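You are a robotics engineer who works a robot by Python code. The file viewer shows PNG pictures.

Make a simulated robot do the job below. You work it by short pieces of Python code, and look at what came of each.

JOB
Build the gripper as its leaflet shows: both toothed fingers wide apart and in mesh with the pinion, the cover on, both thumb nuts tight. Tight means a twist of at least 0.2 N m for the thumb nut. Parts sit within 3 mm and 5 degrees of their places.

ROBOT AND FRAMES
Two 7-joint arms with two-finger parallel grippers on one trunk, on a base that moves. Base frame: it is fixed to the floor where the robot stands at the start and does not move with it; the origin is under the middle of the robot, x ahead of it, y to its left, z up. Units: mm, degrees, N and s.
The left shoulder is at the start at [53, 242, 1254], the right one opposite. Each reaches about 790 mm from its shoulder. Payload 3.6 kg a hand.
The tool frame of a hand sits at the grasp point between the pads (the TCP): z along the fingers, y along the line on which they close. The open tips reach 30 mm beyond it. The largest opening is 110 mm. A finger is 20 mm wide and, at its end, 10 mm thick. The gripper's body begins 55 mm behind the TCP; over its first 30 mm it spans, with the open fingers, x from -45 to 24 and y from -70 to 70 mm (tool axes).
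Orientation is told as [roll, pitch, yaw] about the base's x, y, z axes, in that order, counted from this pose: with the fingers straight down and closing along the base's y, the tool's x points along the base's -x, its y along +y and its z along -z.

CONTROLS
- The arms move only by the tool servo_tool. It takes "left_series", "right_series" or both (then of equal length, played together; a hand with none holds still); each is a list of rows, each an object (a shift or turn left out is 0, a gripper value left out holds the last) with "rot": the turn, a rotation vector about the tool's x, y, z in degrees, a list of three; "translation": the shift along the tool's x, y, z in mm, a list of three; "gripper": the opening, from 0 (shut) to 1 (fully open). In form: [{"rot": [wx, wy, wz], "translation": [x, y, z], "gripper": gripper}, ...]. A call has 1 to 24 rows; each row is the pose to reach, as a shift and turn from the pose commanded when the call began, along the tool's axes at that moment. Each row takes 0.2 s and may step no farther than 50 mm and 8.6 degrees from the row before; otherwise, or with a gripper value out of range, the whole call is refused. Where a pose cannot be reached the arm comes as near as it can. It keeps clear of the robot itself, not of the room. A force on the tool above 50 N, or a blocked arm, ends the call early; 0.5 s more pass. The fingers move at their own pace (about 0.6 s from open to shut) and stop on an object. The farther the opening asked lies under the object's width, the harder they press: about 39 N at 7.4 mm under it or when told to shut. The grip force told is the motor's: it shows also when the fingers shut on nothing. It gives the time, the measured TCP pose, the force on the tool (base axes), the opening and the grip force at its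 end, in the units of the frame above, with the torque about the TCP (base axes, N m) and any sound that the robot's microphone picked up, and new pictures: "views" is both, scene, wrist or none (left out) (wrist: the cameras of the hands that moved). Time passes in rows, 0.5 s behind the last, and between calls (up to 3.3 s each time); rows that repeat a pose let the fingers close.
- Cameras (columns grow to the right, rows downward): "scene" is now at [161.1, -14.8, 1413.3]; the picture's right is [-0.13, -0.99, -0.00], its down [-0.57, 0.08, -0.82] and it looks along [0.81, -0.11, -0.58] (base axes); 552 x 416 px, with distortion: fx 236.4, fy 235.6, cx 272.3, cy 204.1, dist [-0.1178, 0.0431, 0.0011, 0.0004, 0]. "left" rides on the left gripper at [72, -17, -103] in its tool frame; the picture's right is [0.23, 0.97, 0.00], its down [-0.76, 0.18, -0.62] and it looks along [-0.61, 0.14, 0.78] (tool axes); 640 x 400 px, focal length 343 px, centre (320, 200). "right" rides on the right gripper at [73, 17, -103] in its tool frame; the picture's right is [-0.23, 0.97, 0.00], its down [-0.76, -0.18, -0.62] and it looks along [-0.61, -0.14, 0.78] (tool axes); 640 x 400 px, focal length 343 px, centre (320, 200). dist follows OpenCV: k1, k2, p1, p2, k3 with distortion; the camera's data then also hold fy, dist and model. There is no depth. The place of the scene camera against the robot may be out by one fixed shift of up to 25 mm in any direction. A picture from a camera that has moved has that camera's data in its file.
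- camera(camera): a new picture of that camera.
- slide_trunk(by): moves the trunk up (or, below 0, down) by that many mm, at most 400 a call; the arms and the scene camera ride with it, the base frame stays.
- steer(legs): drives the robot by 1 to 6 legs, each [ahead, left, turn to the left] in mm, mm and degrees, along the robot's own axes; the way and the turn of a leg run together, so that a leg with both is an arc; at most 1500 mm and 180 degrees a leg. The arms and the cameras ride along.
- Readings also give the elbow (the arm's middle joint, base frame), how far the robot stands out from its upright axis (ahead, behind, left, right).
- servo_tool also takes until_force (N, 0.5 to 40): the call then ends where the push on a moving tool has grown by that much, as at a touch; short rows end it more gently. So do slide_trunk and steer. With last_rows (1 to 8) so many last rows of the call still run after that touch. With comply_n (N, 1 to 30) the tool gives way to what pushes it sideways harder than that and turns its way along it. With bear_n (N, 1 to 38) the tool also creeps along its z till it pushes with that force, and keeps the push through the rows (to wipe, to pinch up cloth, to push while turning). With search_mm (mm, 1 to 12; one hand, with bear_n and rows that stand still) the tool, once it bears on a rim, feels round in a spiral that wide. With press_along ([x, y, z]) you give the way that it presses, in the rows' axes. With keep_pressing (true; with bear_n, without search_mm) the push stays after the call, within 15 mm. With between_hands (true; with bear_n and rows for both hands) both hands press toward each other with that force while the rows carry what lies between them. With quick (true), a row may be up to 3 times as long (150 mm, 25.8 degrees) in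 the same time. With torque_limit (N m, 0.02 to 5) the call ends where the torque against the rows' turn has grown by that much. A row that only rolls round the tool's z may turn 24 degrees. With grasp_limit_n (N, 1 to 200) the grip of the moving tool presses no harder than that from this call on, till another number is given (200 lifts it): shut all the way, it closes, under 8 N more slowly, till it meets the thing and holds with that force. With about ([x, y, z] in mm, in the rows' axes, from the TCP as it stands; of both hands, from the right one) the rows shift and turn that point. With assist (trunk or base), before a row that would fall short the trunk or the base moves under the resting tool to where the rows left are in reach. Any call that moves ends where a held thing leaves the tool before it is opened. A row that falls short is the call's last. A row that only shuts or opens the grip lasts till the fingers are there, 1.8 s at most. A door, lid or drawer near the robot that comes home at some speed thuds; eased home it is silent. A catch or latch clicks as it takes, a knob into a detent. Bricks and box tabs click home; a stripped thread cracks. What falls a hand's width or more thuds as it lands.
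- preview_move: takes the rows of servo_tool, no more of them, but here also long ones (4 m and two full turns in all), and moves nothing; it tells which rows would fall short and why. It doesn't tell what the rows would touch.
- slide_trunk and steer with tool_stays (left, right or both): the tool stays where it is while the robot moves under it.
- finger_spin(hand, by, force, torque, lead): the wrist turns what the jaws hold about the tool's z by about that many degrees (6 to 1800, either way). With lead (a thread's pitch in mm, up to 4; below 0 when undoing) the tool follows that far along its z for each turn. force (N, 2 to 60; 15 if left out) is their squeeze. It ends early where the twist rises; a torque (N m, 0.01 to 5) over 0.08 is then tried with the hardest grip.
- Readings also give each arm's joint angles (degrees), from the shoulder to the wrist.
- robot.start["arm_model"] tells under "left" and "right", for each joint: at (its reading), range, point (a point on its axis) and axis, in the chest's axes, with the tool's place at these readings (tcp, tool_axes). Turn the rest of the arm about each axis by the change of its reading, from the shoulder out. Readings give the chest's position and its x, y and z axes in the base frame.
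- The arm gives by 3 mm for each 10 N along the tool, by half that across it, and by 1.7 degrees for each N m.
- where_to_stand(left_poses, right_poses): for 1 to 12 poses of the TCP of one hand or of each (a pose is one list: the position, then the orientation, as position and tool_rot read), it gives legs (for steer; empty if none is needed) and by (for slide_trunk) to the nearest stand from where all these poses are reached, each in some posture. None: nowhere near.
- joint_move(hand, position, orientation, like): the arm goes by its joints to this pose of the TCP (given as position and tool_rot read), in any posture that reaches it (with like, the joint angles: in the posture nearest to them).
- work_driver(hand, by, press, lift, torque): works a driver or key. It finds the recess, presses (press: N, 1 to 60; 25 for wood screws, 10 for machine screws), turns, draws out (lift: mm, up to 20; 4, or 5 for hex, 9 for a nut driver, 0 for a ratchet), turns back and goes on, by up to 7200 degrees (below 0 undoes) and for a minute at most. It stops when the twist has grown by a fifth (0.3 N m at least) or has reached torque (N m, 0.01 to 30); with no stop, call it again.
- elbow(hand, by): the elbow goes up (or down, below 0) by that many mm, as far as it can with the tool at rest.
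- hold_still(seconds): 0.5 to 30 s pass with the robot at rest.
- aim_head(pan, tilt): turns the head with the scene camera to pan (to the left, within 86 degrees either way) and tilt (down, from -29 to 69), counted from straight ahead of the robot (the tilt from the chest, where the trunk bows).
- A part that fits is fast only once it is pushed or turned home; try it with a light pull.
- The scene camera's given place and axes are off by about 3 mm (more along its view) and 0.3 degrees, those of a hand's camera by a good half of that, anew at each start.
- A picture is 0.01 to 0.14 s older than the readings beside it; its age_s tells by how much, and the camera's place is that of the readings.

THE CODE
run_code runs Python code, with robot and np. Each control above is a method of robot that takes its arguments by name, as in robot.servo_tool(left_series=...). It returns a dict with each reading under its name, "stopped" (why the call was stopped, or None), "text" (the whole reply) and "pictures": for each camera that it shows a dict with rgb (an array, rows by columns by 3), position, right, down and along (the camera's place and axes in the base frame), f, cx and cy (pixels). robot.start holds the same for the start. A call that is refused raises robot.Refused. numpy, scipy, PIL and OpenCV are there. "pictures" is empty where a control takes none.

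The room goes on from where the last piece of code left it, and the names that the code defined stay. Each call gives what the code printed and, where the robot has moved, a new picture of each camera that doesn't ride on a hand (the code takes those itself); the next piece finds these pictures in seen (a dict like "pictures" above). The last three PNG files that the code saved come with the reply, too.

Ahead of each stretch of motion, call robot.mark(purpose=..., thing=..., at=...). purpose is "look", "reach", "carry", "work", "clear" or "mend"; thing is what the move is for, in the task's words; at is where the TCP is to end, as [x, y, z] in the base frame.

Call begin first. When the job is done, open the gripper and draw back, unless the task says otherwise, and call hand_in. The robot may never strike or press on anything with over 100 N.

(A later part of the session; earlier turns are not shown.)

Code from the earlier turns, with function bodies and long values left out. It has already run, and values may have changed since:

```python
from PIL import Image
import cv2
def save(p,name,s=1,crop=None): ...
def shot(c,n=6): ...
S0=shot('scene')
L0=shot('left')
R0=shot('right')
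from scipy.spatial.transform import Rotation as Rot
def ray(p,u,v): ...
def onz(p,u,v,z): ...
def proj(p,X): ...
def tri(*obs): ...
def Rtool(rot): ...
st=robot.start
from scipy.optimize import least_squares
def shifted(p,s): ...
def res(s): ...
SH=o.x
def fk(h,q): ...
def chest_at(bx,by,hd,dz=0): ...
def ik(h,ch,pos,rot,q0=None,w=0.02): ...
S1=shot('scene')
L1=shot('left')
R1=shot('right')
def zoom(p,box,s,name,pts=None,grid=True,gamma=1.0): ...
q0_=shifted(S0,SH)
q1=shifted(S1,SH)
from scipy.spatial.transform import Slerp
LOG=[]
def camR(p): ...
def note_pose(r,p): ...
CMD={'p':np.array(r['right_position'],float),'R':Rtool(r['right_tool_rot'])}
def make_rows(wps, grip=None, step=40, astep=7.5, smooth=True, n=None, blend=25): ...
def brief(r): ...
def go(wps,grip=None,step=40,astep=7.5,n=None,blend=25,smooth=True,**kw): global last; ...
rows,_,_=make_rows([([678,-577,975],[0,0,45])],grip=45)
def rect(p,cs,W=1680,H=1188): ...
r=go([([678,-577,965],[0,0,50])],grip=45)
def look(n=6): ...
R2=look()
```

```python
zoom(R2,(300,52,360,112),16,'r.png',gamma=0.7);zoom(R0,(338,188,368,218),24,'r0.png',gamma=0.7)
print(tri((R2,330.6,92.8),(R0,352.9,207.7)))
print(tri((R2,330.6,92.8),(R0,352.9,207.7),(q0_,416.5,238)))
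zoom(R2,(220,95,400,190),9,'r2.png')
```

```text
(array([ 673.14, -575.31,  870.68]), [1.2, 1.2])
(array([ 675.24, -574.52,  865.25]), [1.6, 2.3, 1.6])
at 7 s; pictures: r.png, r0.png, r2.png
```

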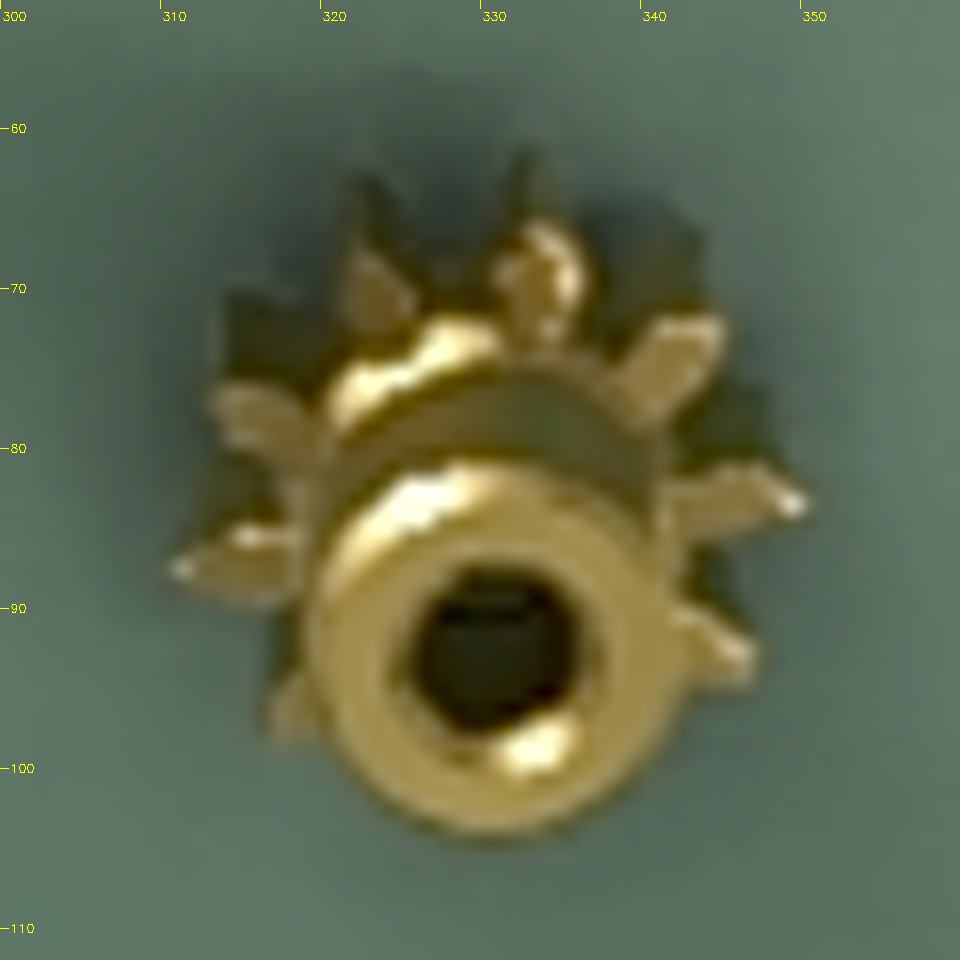

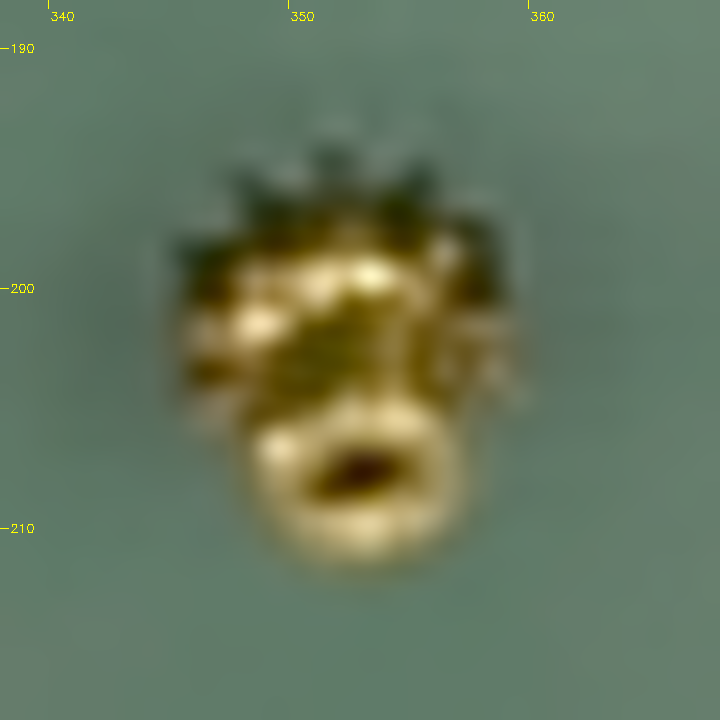

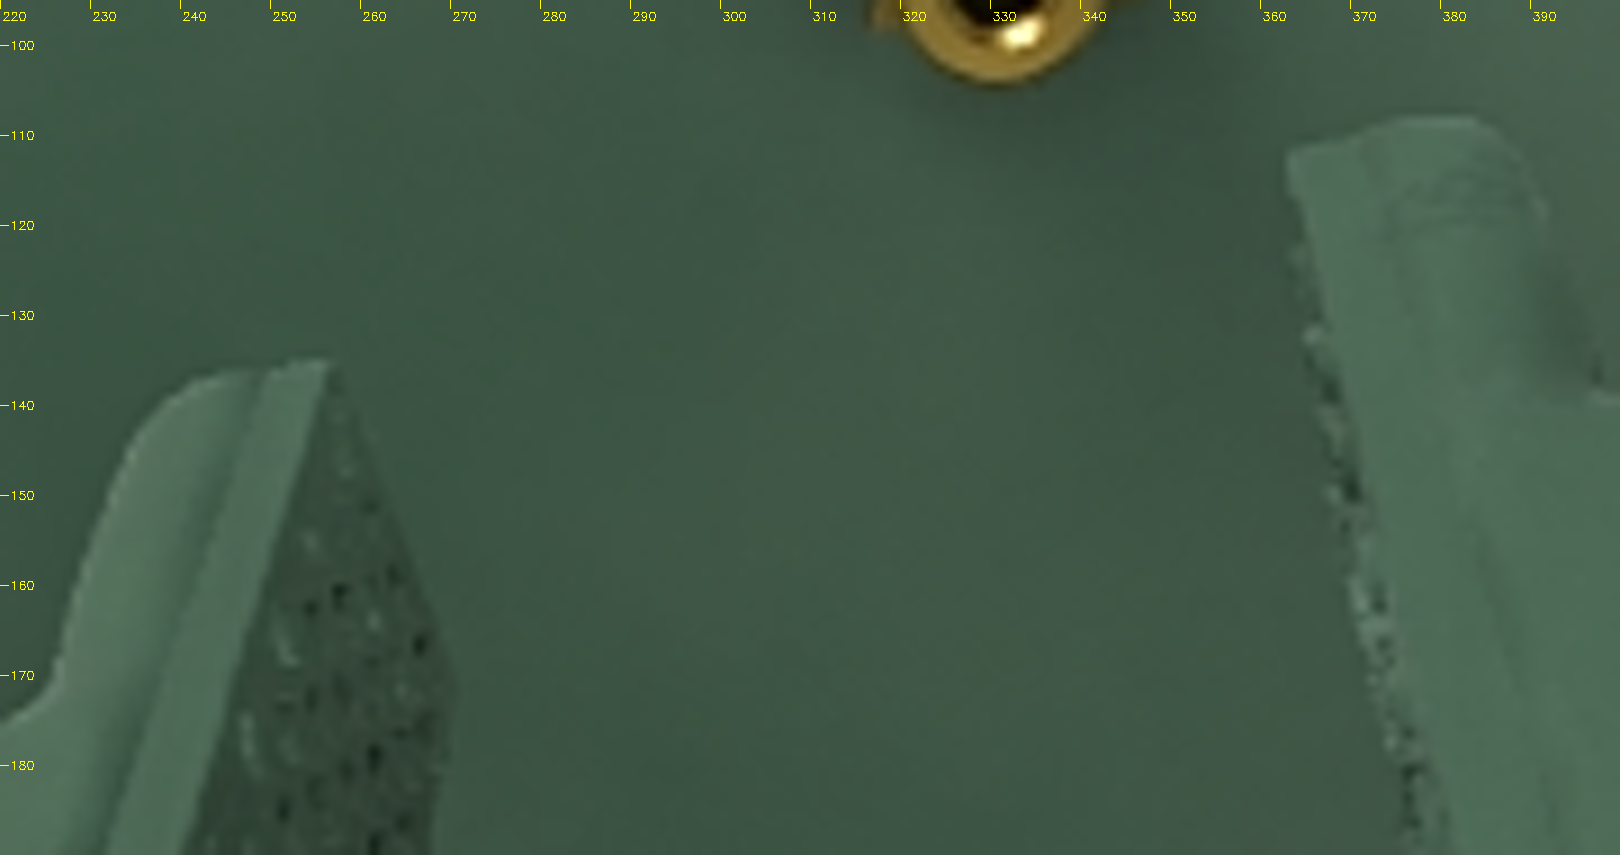

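```python
zoom(R1,(170,140,220,200),16,'r.png');zoom(R0,(430,80,480,150),14,'r0.png')
RC=Rot.from_matrix(np.array([b for a,b in LOG])).mean().as_matrix()
def tcam(t): return dict(position=np.array(t,float),right=RC[:,0],down=RC[:,1],along=RC[:,2],f=342.9,cx=320.,cy=200.)
fo=[(1,1,110,(443.3,94.4)),(1,-1,110,(187.7,150.2)),(-1,-1,110,(206.3,183.6)),(1,1,44.9,(362.8,111.3)),(1,-1,44.9,(256.7,134.9)),(-1,-1,44.9,(270.4,171))]
def res(x):
    c=tcam(x[:3]);return np.concatenate([proj(c,[sx*x[4],sy*(w/2+x[3]),30])[0]-uv for sx,sy,w,uv in fo])
o=least_squares(res,[73,17,-103,0,10]);print(o.x,o.fun)
```

```text
[  72.15   19.49 -104.24    0.85    9.68] [-0.    0.23 -0.04 -0.7  -0.17  0.09  0.18  0.57 -0.12 -0.2   0.14 -0.05]
at 7 s; pictures: r.png, r0.png
```

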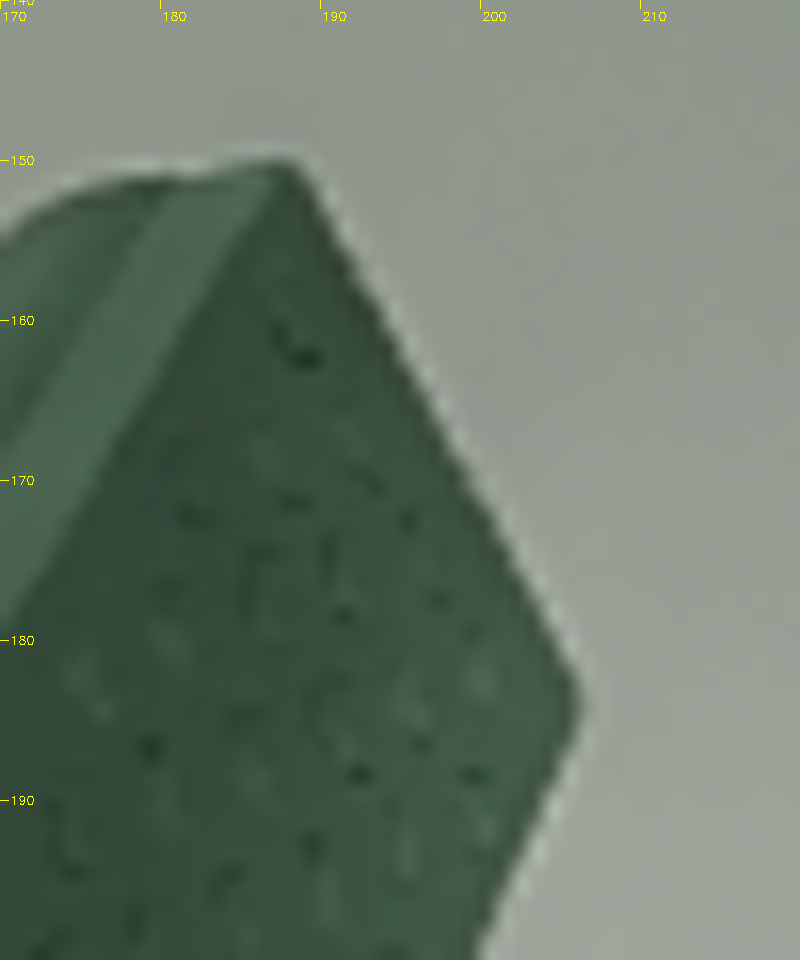

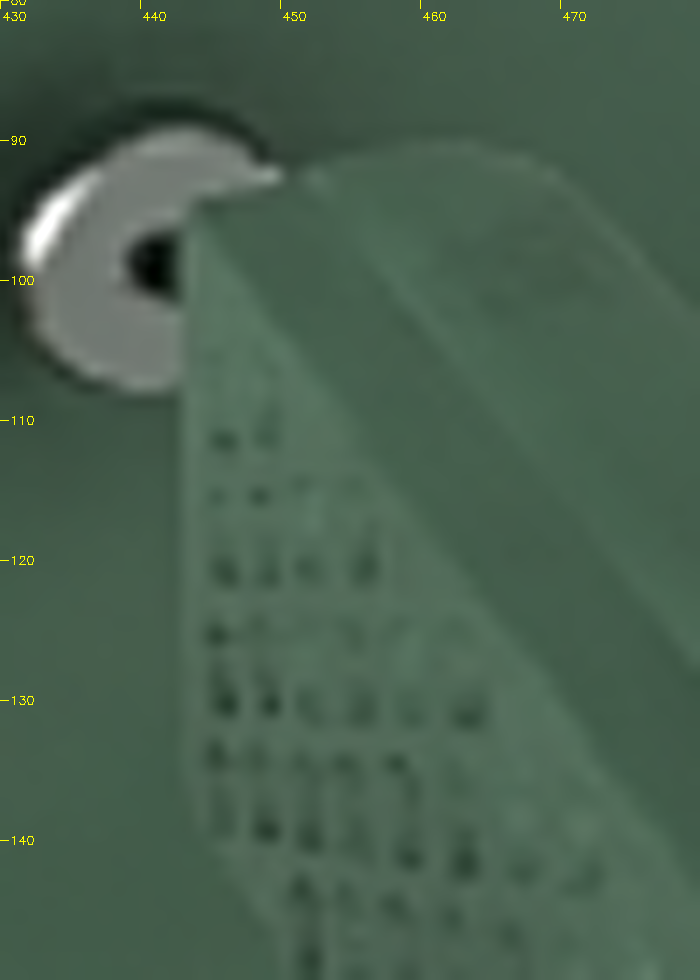

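```python
TC=o.x[:3].copy();CT=tcam(TC)
def wcam(p,use='cmd'):
    # picture with calibrated mount, placed at commanded (or measured) tool pose
    Rt=camR(p)@RC.T
    if use=='cmd': t=p['cmd_p'];Rt=Rot.from_matrix([Rt,p['cmd_R']]).mean().as_matrix()
    else: t=p['position']-Rt@np.array([73,17,-103.])
    q=dict(p);q['position']=t+Rt@TC;M=Rt@RC
    q['right'],q['down'],q['along']=M.T;q['t']=t;q['Rt']=Rt
    return q
for n,p in (('R0',R0),('R1',R1),('R2',R2)): print(n,wcam(p,'m')['t'])
print(tri((wcam(R2,'m'),330.8,92.6),(wcam(R0,'m'),353,207.7)))
tips=[(310.5,87.5),(313.3,76.8),(322.7,67.5),(334,65.9),(344.8,72),(350.3,83.5),(347,94),(317.3,97.8)]
for z in (100,104,108,112):
    P_=np.array([onz(CT,u,v,z) for u,v in tips])[:,:2]
    oo=least_squares(lambda c:np.linalg.norm(P_-c[:2],axis=1)-c[2],[0,0,12])
    ang=np.degrees(np.arctan2(*(P_-oo.x[:2]).T[::-1]))
    print(z,oo.x,ang%36,[onz(CT,330.8,92.6,z-h)[:2] for h in (10,12,14)])
```

```text
R0 [ 384.33 -563.88 1197.25]
R1 [ 897.01 -450.99 1197.54]
R2 [ 676.46 -580.41  964.92]
(array([ 671.3 , -573.06,  874.49]), [0.4, 0.4])
100 [-1.69  8.82 11.56] [24.68 21.31 24.63 22.1  23.34 25.82 22.87 22.83] [array([-2.29,  8.62]), array([-1.53,  8.73]), array([-0.76,  8.84])]
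104 [-3.13  8.61 11.79] [24.68 21.31 24.63 22.1  23.34 25.82 22.87 22.83] [array([-3.83,  8.39]), array([-3.06,  8.51]), array([-2.29,  8.62])]
108 [-4.58  8.4  12.01] [24.68 21.31 24.63 22.1  23.34 25.82 22.87 22.83] [array([-5.36,  8.17]), array([-4.59,  8.28]), array([-3.83,  8.39])]
112 [-6.03  8.19 12.24] [24.68 21.31 24.63 22.1  23.34 25.82 22.87 22.83] [array([-6.89,  7.95]), array([-6.13,  8.06]), array([-5.36,  8.17])]
at 7 s; pictures: none, as the robot has not moved
```

```python
def tool(v): return CMD['p']+CMD['R']@np.array(v,float)
tgt=tool([-3.3,8.5,50])
r=go([(tgt,CMD['R'])],grip=34,step=25)
R3=look();save(R3,'r.png',2);zoom(R3,(275,85,350,160),14,'r2.png',gamma=0.7)
```

```text
t 7.8 stopped None | pos [671.8, -569.3, 916.7] rot [0.1, -0.1, 50.1] F [0.3, 0.4, -0.2] T [0.02, 0.02, -0.03] w 33.9 gf 0.0 
  q [-50.4, 35.1, 56.2, 118.8, -157.3, 114.1, 103.0] elbow [382.8, -598.2, 1104.0] chest [314.7, -133.3, 1257.4]
   {"right joints allow a turn about the tool's z of": [70.0, -290.0]}
cam in cmd frame [  75.14   16.59 -104.1 ] in read frame [  73.54   15.7  -102.5 ]
at 8 s; pictures: scene, r.png, r2.png
```

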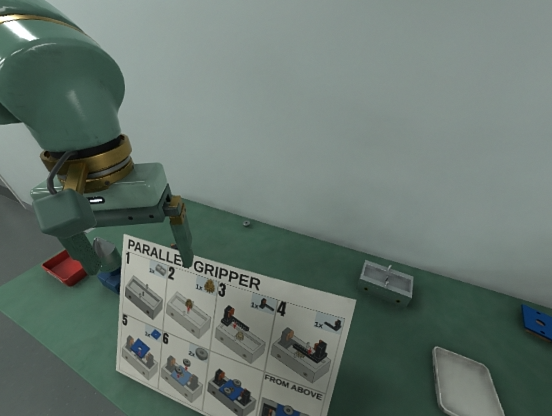

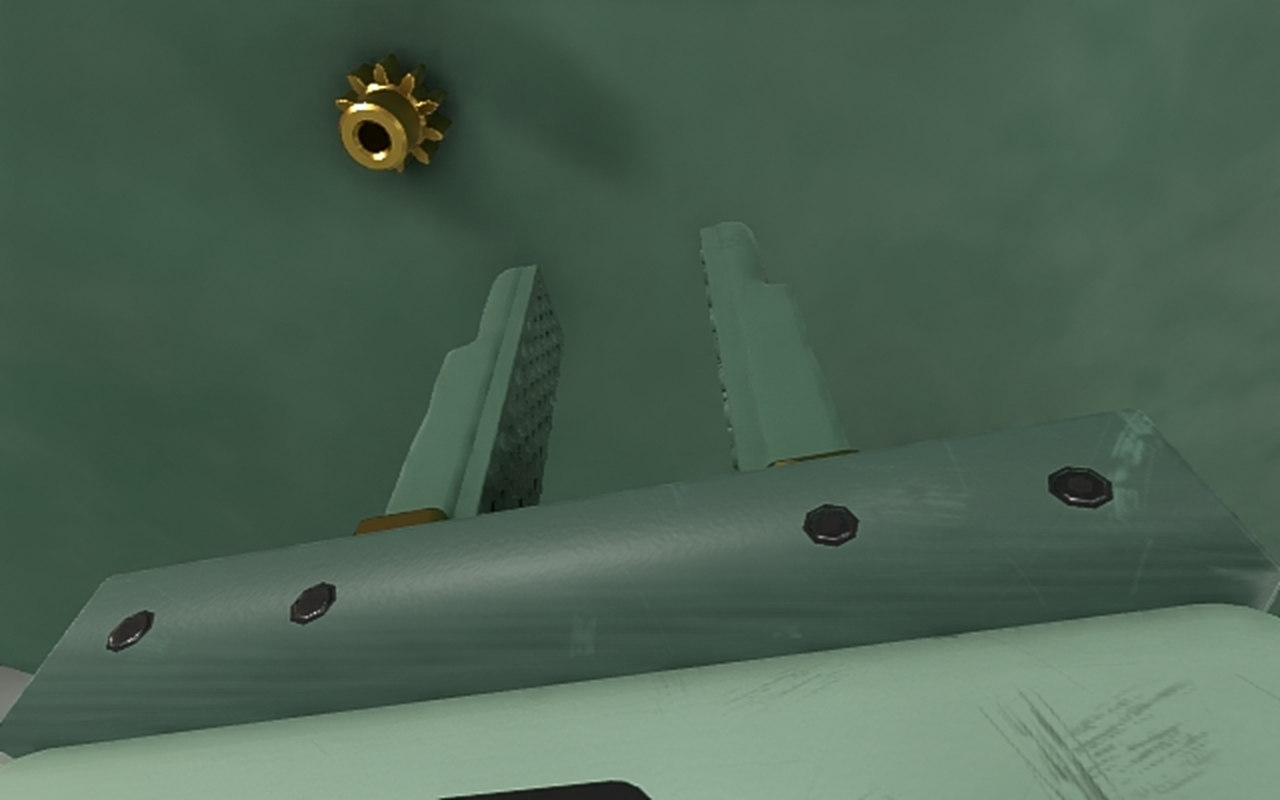

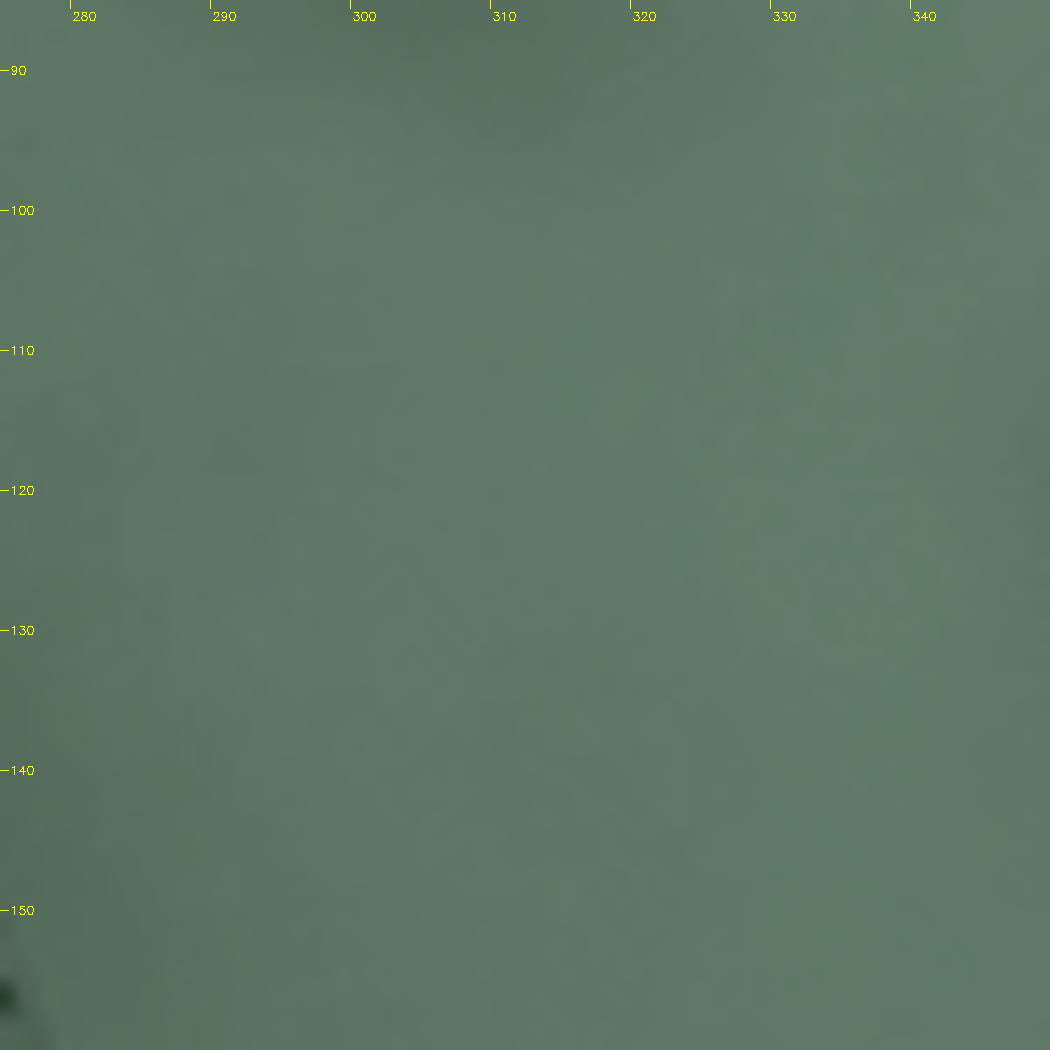

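```python
print(last['text'])
def ortho(p,x0,x1,y0,y1,z,s=2):
    xs=np.arange(x1,x0,-1/s);ys=np.arange(y1,y0,-1/s)
    Y,X=np.meshgrid(ys,xs);Pn=np.c_[X.ravel(),Y.ravel(),np.full(X.size,z)]
    uv=proj(p,Pn).reshape(*X.shape,2).astype(np.float32)-0.5
    return cv2.remap(p['rgb'],uv[...,0],uv[...,1],cv2.INTER_CUBIC)
R3b=look()
a=ortho(wcam(R2),550,1080,-800,-400,850,1.5);b=ortho(wcam(R3b),550,1080,-800,-400,850,1.5)
Image.fromarray(np.clip((np.hstack([a,b]).astype(float)-40)*3,0,255).astype(np.uint8)).save('o.png')
zoom(R3b,(160,20,235,95),14,'r2.png',gamma=0.7)
```

```text
time: 7.8
left_position: [566.5, 152.7, 1205.3]
left_tool_rot: [0.0, 0.0, 29.6]
left_wrist_force: [0.4, -0.1, -0.5]
left_torque: [-0.03, 0.01, 0.04]
left_grip_width: 110.1
left_grip_force: 0.1
left_joint angles: [121.7, 35.1, -94.7, 111.7, -102.7, 112.2, -140.3]
left_elbow: [349.4, 344.0, 1373.7]
right_position: [671.8, -569.3, 916.7]
right_tool_rot: [0.1, -0.1, 50.1]
right_wrist_force: [0.3, 0.4, -0.2]
right_torque: [0.02, 0.02, -0.03]
right_grip_width: 33.9
right_grip_force: 0.0
right_joint angles: [-50.4, 35.1, 56.2, 118.8, -157.3, 114.1, 103.0]
right_elbow: [382.8, -598.2, 1104.0]
right joints allow a turn about the tool's z of: [70.0, -290.0]
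trunk travel left (down, up): [-369.0, 394.0]
robot x, y, heading: [284.1, -148.3, 29.5]
stands out: [451.0, 320.0, 459.0, 618.0]
chest position: [314.7, -133.3, 1257.4]
chest axes: [[0.8666, 0.4903, -0.0924], [-0.4924, 0.8704, 0.0001], [0.0805, 0.0454, 0.9957]]
head pan, tilt: [-7.7, 35.2]
cam in cmd frame [  75.14   16.59 -104.1 ] in read frame [  73.54   15.7  -102.5 ]
at 8 s; pictures: o.png, r2.png
```

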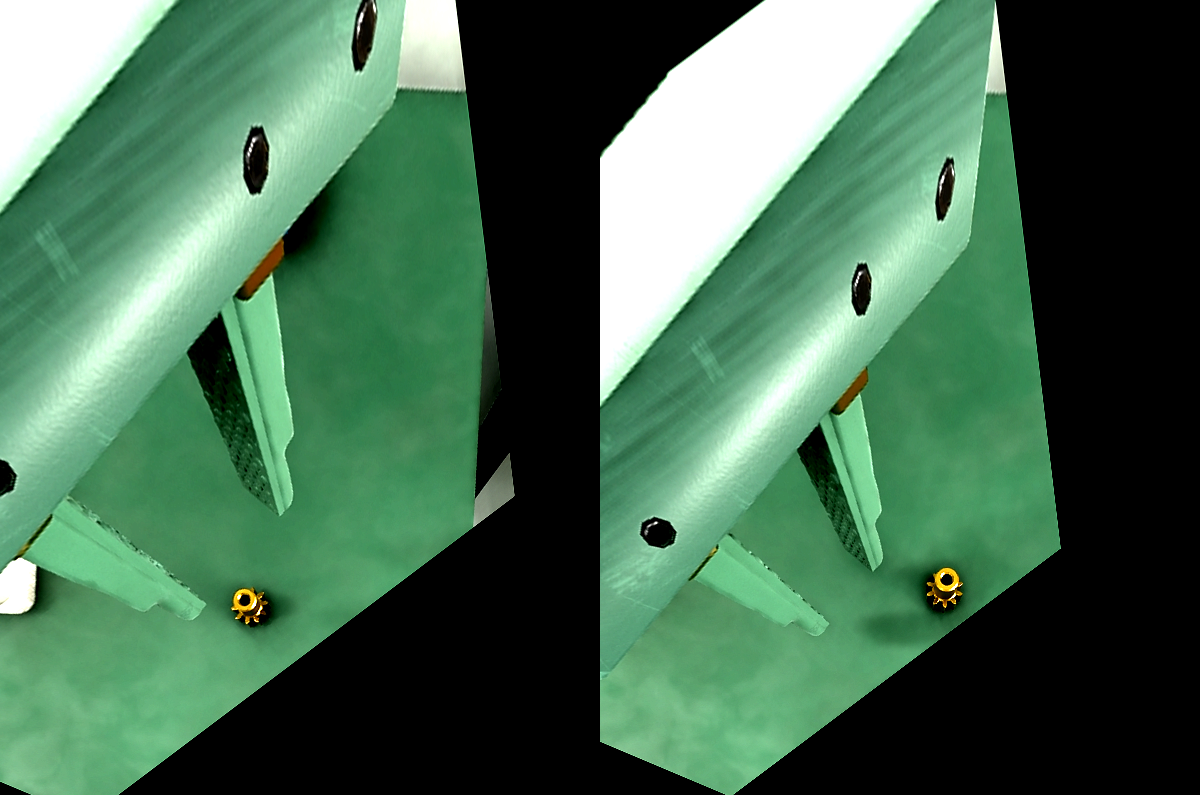

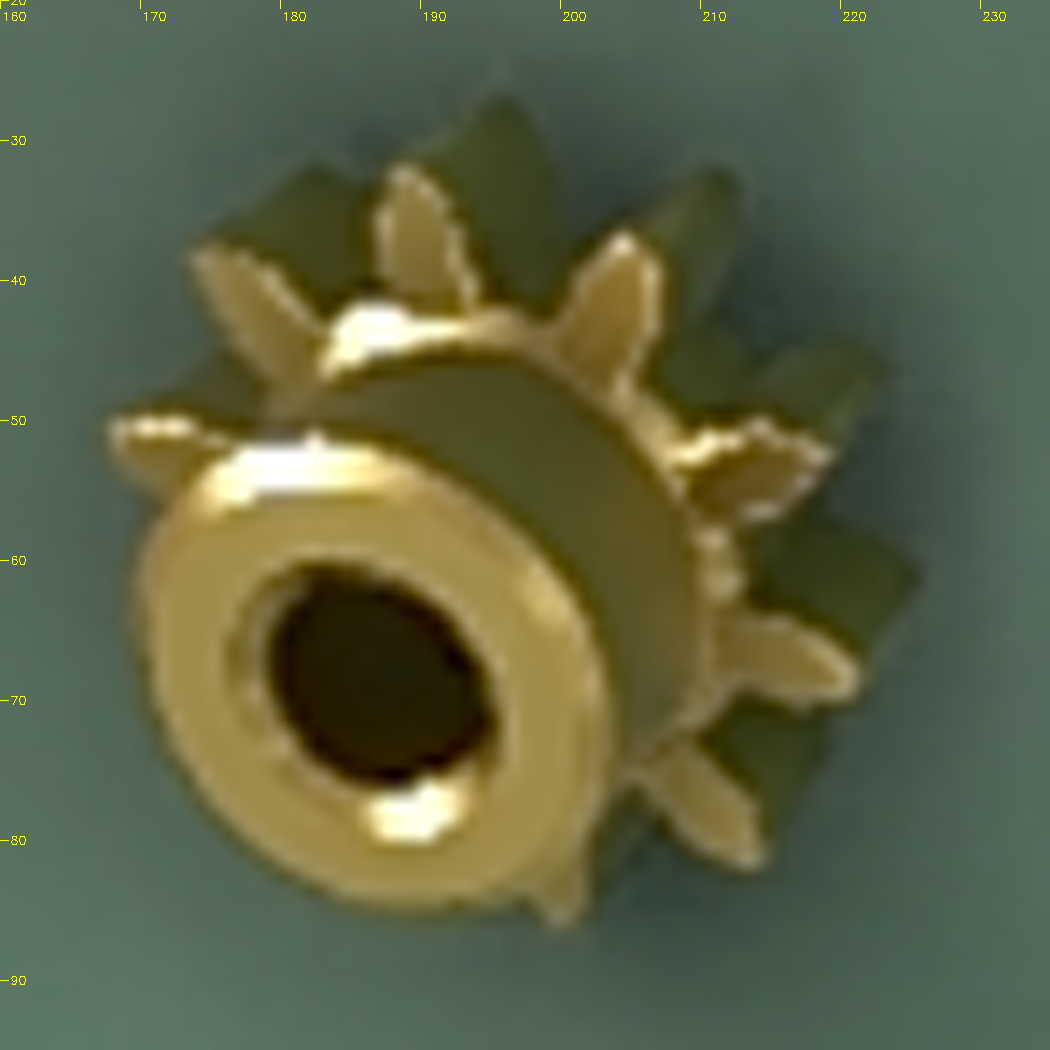

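```python
tips=[(167.8,50.5),(174,38),(188.7,31.8),(204.7,36.5),(219.2,52.2),(221.3,69),(214.5,81.8),(200.3,86.2)]
def fitgear(tips,hub,zs):
  for z in zs:
    P_=np.array([onz(CT,u,v,z) for u,v in tips])[:,:2]
    oo=least_squares(lambda c:np.linalg.norm(P_-c[:2],axis=1)-c[2],[*P_.mean(0),12])
    ang=np.degrees(np.arctan2(*(P_-oo.x[:2]).T[::-1]))
    print(z,oo.x,ang%36,[onz(CT,*hub,z-h)[:2] for h in (10,12,14)])
fitgear(tips,(186.5,68.7),(54,56,58,60))
print([ (h,onz(CT,195.8,26.5,57+h)[:2]) for h in (8,10,12)],onz(CT,188.7,31.8,57))
print(np.abs(R3b['rgb'].astype(int)-R3['rgb'])[20:95,160:235].mean())
```

```text
54 [ 39.53 -45.16  11.69] [15.63 11.91 12.51  9.67 14.14 14.13 13.88 14.33] [array([ 39.27, -46.19]), array([ 39.71, -45.31]), array([ 40.15, -44.42])]
56 [ 39.12 -45.98  11.84] [15.63 11.91 12.51  9.67 14.14 14.13 13.88 14.33] [array([ 38.82, -47.08]), array([ 39.27, -46.19]), array([ 39.71, -45.31])]
58 [ 38.71 -46.79  11.99] [15.63 11.91 12.51  9.67 14.14 14.13 13.88 14.33] [array([ 38.38, -47.96]), array([ 38.82, -47.08]), array([ 39.27, -46.19])]
60 [ 38.3  -47.61  12.14] [15.63 11.91 12.51  9.67 14.14 14.13 13.88 14.33] [array([ 37.94, -48.85]), array([ 38.38, -47.96]), array([ 38.82, -47.08])]
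[(8, array([ 50.75, -42.83])), (10, array([ 50.5 , -43.57])), (12, array([ 50.25, -44.31]))] [ 50.53 -43.81  57.  ]
1.2913185185185185
at 8 s; pictures: none, as the robot has not moved
```

```python
tgt=tool([38.9,-46.4,5])
robot.mark(purpose='reach',thing='pinion',at=tool([38.9,-46.4,25]).tolist())
r=go([(tgt,CMD['R'])],step=25)
R4=look();save(R4,'r.png',2);zoom(R4,(275,85,350,160),14,'r2.png',gamma=0.7)
```

```text
t 9.2 stopped None | pos [682.5, -630.2, 911.6] rot [0.2, -0.1, 50.2] F [-0.1, 0.6, -0.1] T [0.0, -0.02, 0.0] w 33.9 gf 0.2 
  q [-50.5, 37.4, 59.9, 106.5, -153.1, 110.5, 94.4] elbow [393.6, -609.3, 1112.6] chest [314.6, -133.4, 1257.4]
   {"right joints allow a turn about the tool's z of": [80.0, -280.0]}
cam in cmd frame [  75.4    16.17 -103.2 ] in read frame [  72.9    16.52 -101.67]
at 9 s; pictures: scene, r.png, r2.png
```

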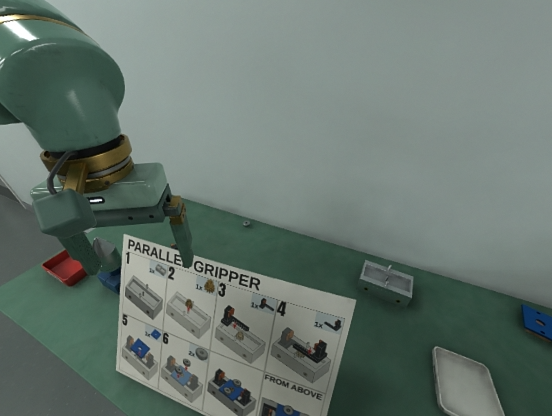

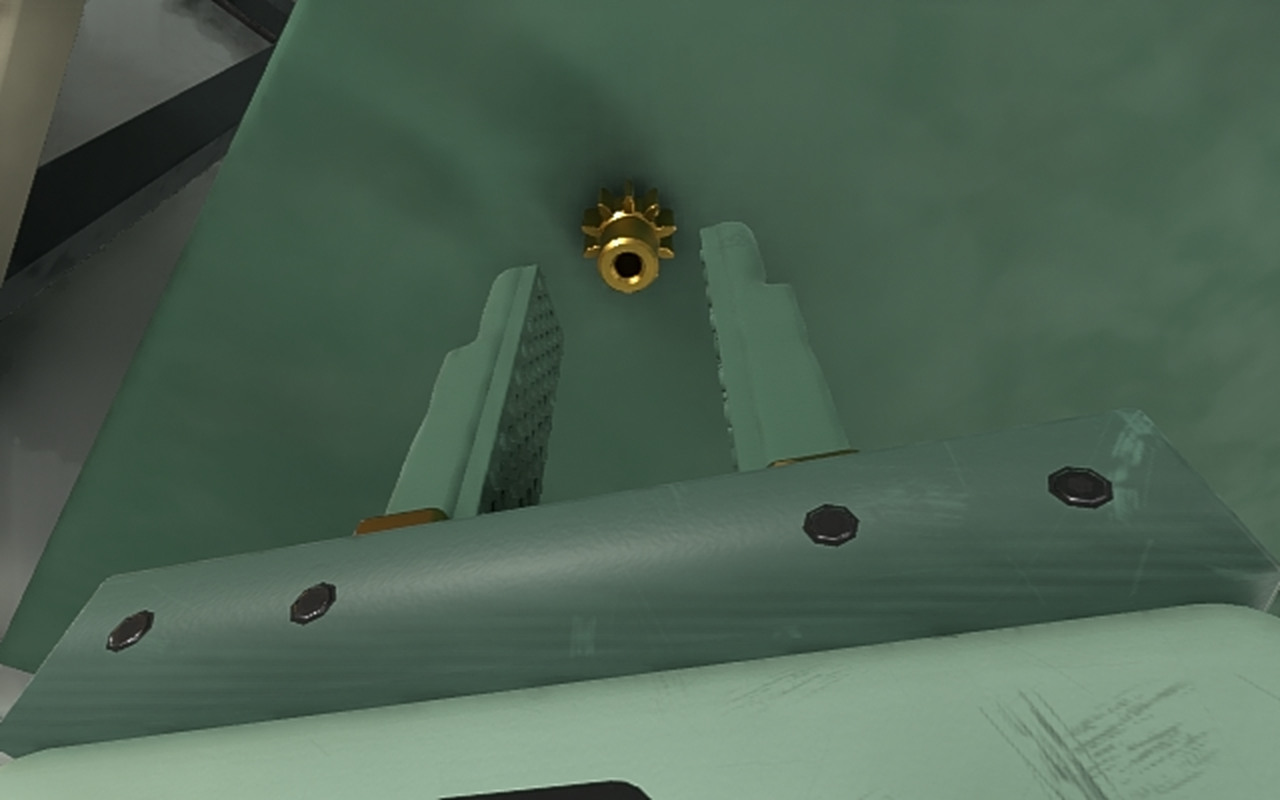

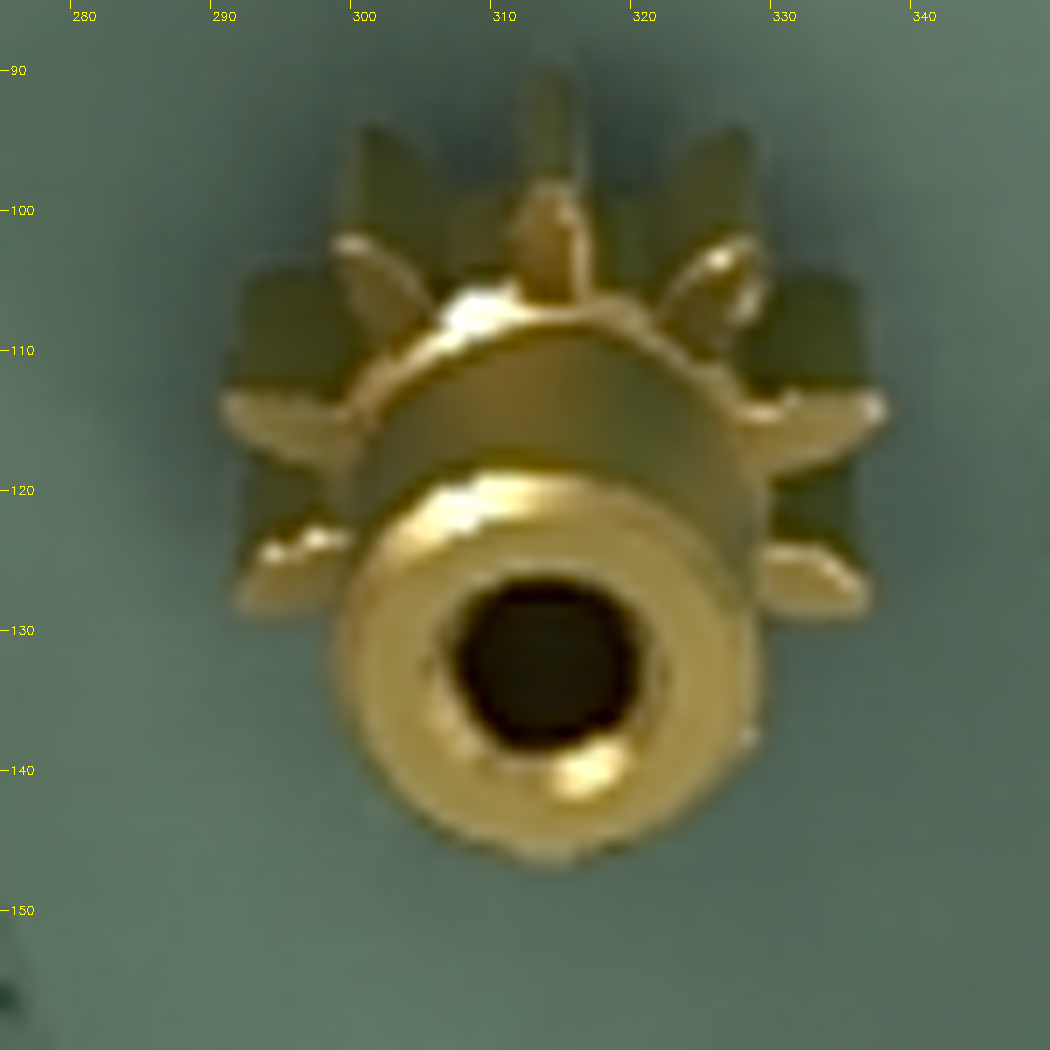

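```python
def intool(X): return CMD['R'].T@(np.array(X)-CMD['p'])
X,e=tri((wcam(R3b),186.5,68.7),(wcam(R4),314.1,132.8));print(X,e,intool(X))
X,e=tri((wcam(R3b),188.7,31.8),(wcam(R4),314.3,97.8));print(X,e,intool(X))
X,e=tri((wcam(R3b),195.8,26.5),(wcam(R4),314.3,89.5));print(X,e,intool(X))
fitgear([(291.8,128),(290.6,114),(299.3,102),(314.3,97.8),(328.7,102.2),(338.3,114),(337,128)],(314.1,132.8),(50,52,54))
```

```text
[ 683.92 -628.74  870.68] [0.0, 0.0] [ 0.23  0.11 39.32]
[ 674.53 -635.73  858.33] [0.0, 0.0] [11.62  2.81 51.67]
[ 674.78 -635.7   847.25] [0.0, 0.0] [11.44  2.64 62.75]
50 [ 1.    0.16 11.82] [12.74 12.9  13.23 13.48 12.57 13.43 13.43] [array([-0.09, -0.1 ]), array([0.91, 0.17]), array([1.92, 0.44])]
52 [ 0.08 -0.09 11.97] [12.74 12.9  13.23 13.48 12.57 13.43 13.43] [array([-1.09, -0.37]), array([-0.09, -0.1 ]), array([0.91, 0.17])]
54 [-0.84 -0.34 12.13] [12.74 12.9  13.23 13.48 12.57 13.43 13.43] [array([-2.09, -0.65]), array([-1.09, -0.37]), array([-0.09, -0.1 ])]
at 9 s; pictures: none, as the robot has not moved
```

```python
def grip(w,lim=None,n=1,**kw):
    global last
    if lim is not None: kw['grasp_limit_n']=lim
    last=robot.servo_tool(right_series=[{'gripper':w/110.}]*n,**kw);brief(last);return last
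def down_grip(v,w_open,lim,step=12,dR=None):
    global last
    rows,p,R=make_rows([(tool(v),CMD['R'] if dR is None else dR)],w_open,step)
    rows.append(dict(rows[-1]));rows.append(dict(rows[-1],gripper=0))
    last=robot.servo_tool(right_series=rows,grasp_limit_n=lim)
    if last['stopped']: CMD['p']=np.array(last['right_position'],float);CMD['R']=Rtool(last['right_tool_rot'])
    else: CMD['p']=p;CMD['R']=R
    brief(last)
down_grip([0.1,0,19.5],26,25)
R5=look();zoom(R5,(275,100,350,175),14,'r2.png',gamma=0.7)
```

```text
t 11.0 stopped None | pos [682.9, -630.0, 892.0] rot [0.0, 0.2, 50.2] F [0.2, -0.2, -0.1] T [0.02, 0.03, 0.02] w 12.6 gf 22.5 
  q [-48.6, 36.7, 56.9, 104.6, -154.2, 107.9, 94.9] elbow [393.0, -603.3, 1102.3] chest [314.7, -133.4, 1257.4]
   {'left_mean force': [-0.16, -0.22, 0.06], 'right_mean force': [-0.08, -0.1, -0.03], "right joints allow a turn about the tool's z of": [80.0, -280.0]}
cam in cmd frame [  74.19   15.01 -104.4 ] in read frame [  72.75   15.18 -102.65]
at 11 s; pictures: scene, r2.png
```

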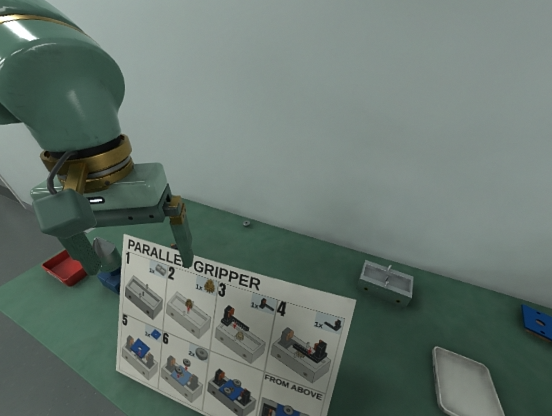

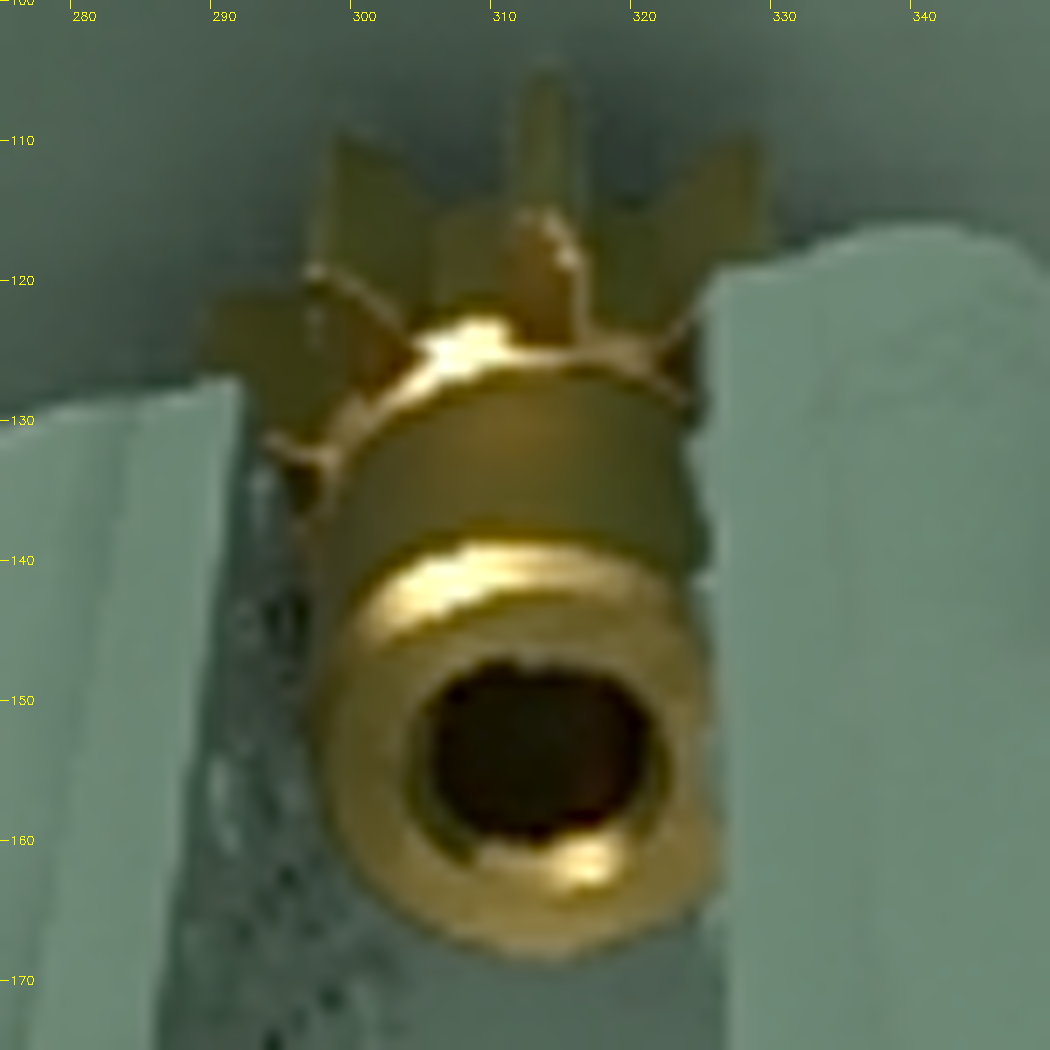

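```python
print(onz(CT,313.3,154,20),onz(CT,313.6,114.7,32.3))
def orthoF(p,c,ang,z,hw,hh,s=8):
    # top view: picture right = direction ang, picture up = ang+90
    e1=np.array([np.cos(np.radians(ang)),np.sin(np.radians(ang))]);e2=np.array([-e1[1],e1[0]])
    A,B=np.meshgrid((np.arange(2*hw*s)+.5)/s-hw,hh-(np.arange(2*hh*s)+.5)/s)
    XY=np.array(c[:2])+A[...,None]*e1+B[...,None]*e2
    uv=proj(p,np.c_[XY.reshape(-1,2),np.full(A.size,z)]).reshape(*A.shape,2).astype(np.float32)-0.5
    im=cv2.remap(p['rgb'],uv[...,0],uv[...,1],cv2.INTER_CUBIC)
    im=(255*(im/255.)**0.6).astype(np.uint8)
    for a in range(-(hw//10)*10,hw,10):
        X=int((a+hw)*s);cv2.line(im,(X,0),(X,8),(255,255,0),1);cv2.putText(im,str(a),(X+2,20),0,0.4,(255,255,0),1)
    for b in range(-(hh//10)*10,hh,10):
        Y=int((hh-b)*s);cv2.line(im,(0,Y),(8,Y),(255,255,0),1);cv2.putText(im,str(b),(10,Y+4),0,0.4,(255,255,0),1)
    return im
w0=wcam(R0,'m')
a=onz(w0,334.3,123.2,858);b=onz(w0,365,117,858);c=onz(w0,322,70.3,858);print(a,b,c)
F1c=(a+b)/2;F1a=np.degrees(np.arctan2(*(c-a)[[1,0]]));print(F1c,F1a,np.linalg.norm(a-b),np.linalg.norm(a-c))
Image.fromarray(orthoF(w0,F1c,F1a,858,100,35,8)).save('o.png')
def hpts(c,ang,zt,L=133,W=73,l=122,w=43):
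    Rz=Rot.from_euler('z',ang,degrees=True).as_matrix()
    f=lambda a,b,z=0:np.r_[c[:2],zt]+Rz@np.array([a,b,z])
    return [[f(-L/2,-W/2),f(L/2,-W/2),f(L/2,W/2),f(-L/2,W/2),f(-L/2,-W/2)],[f(-l/2,-w/2),f(l/2,-w/2),f(l/2,w/2),f(-l/2,w/2),f(-l/2,-w/2)],[f(0,0,-11),f(0,0,4)],[f(0,29),f(0,29,14)],[f(0,-29),f(0,-29,14)]]
def vcam(pos,rot):
    Rt=Rtool(rot);M=Rt@RC;return dict(position=np.array(pos)+Rt@TC,right=M[:,0],down=M[:,1],along=M[:,2],f=342.9,cx=320.,cy=200.)
def draw(rgb,cam,lines,s=1,col=(255,0,0),box=None,gamma=1):
    x0,y0,x1,y1=box or (0,0,rgb.shape[1],rgb.shape[0])
    im=cv2.resize((255*(rgb[y0:y1,x0:x1]/255.)**gamma).astype(np.uint8),None,fx=s,fy=s,interpolation=cv2.INTER_CUBIC)
    for ln in lines:
        uv=(proj(cam,np.array(ln))-[x0,y0])*s-0.5
        cv2.polylines(im,[np.round(uv*16).astype(np.int32)],False,col,1,cv2.LINE_AA,4)
    return im
ims=[draw(R5['rgb'],vcam(p_,[0,0,83]),hpts([926,-220],82.8,891)) for p_ in ([865,-225,985],[926,-220,990],[926,-220,955],[926,-220,925])]
Image.fromarray(np.vstack([np.hstack(ims[:2]),np.hstack(ims[2:])])).save('v.png')
rows,_,_=make_rows([(tool([0,0,-50]),CMD['R']),([800,-420,990],[0,0,68]),([865,-225,985],[0,0,83])])
print(len(rows),robot.preview_move(right_series=rows)['text'])
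```

```text
[ 0.48 -0.03 20.  ] [12.08  2.75 32.3 ]
[ 526.49 -573.88  858.  ] [ 527.06 -530.55  858.  ] [ 451.5  -574.31  858.  ]
[ 526.77 -552.21  858.  ] -179.66996063600544 43.32665311455548 74.98990623116863
15 every row is in reach
at 11 s; pictures: scene, o.png, v.png
```

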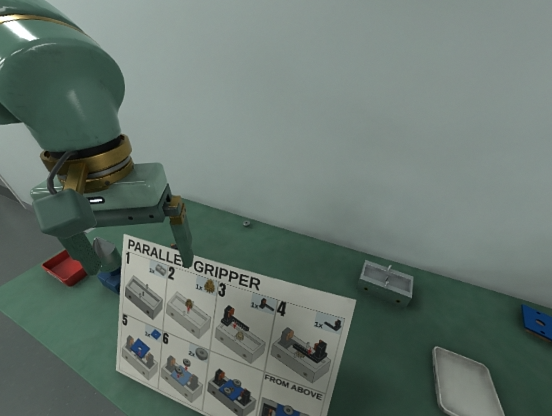

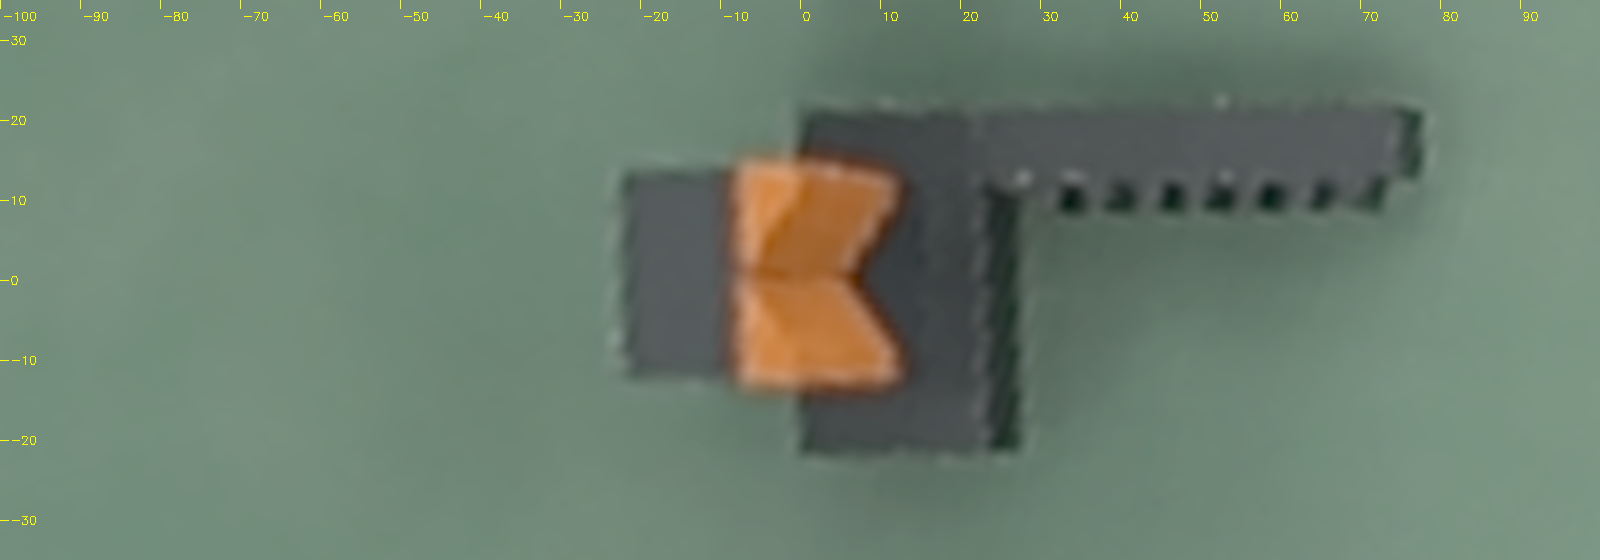

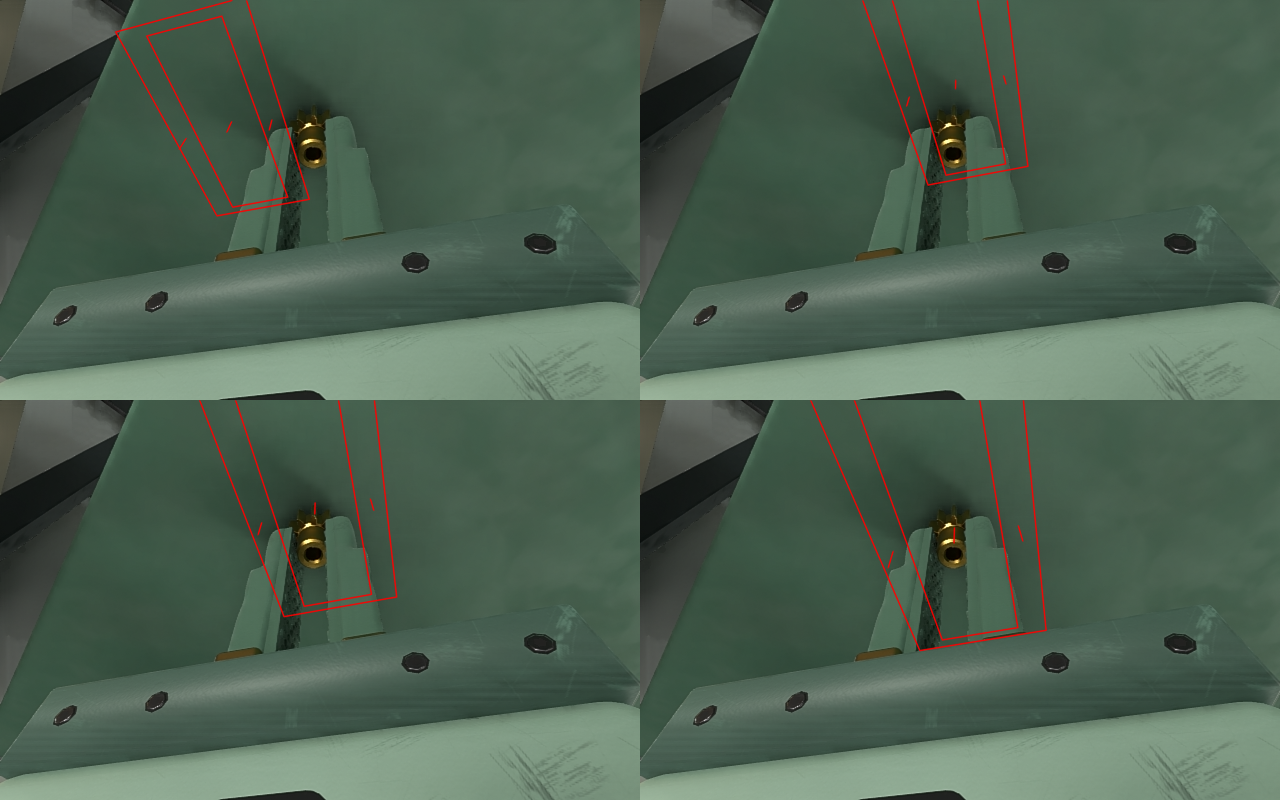

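```python
robot.mark(purpose='carry',thing='pinion',at=[926,-220,923])
r=go([(tool([0,0,-45]),CMD['R']),([790,-440,985],[0,0,68]),([878,-245,980],[0,0,83])])
R6=look();save(R6,'r.png',2);zoom(R6,(110,0,350,240),6,'r2.png')
```

```text
t 14.6 stopped None | pos [875.1, -245.0, 980.2] rot [0.0, -0.1, 83.1] F [-0.4, -0.3, 0.0] T [-0.01, -0.03, 0.0] w 12.5 gf 22.7 
  q [-56.5, 128.3, 32.7, 97.1, -91.5, 64.4, 140.5] elbow [735.7, -444.5, 1329.6] chest [315.8, -132.7, 1255.0]
   {"right joints allow a turn about the tool's z of": [30.0, -310.0]}
cam in cmd frame [  74.54   17.95 -103.6 ] in read frame [  73.98   15.2  -103.53]
at 15 s; pictures: scene, r.png, r2.png
```

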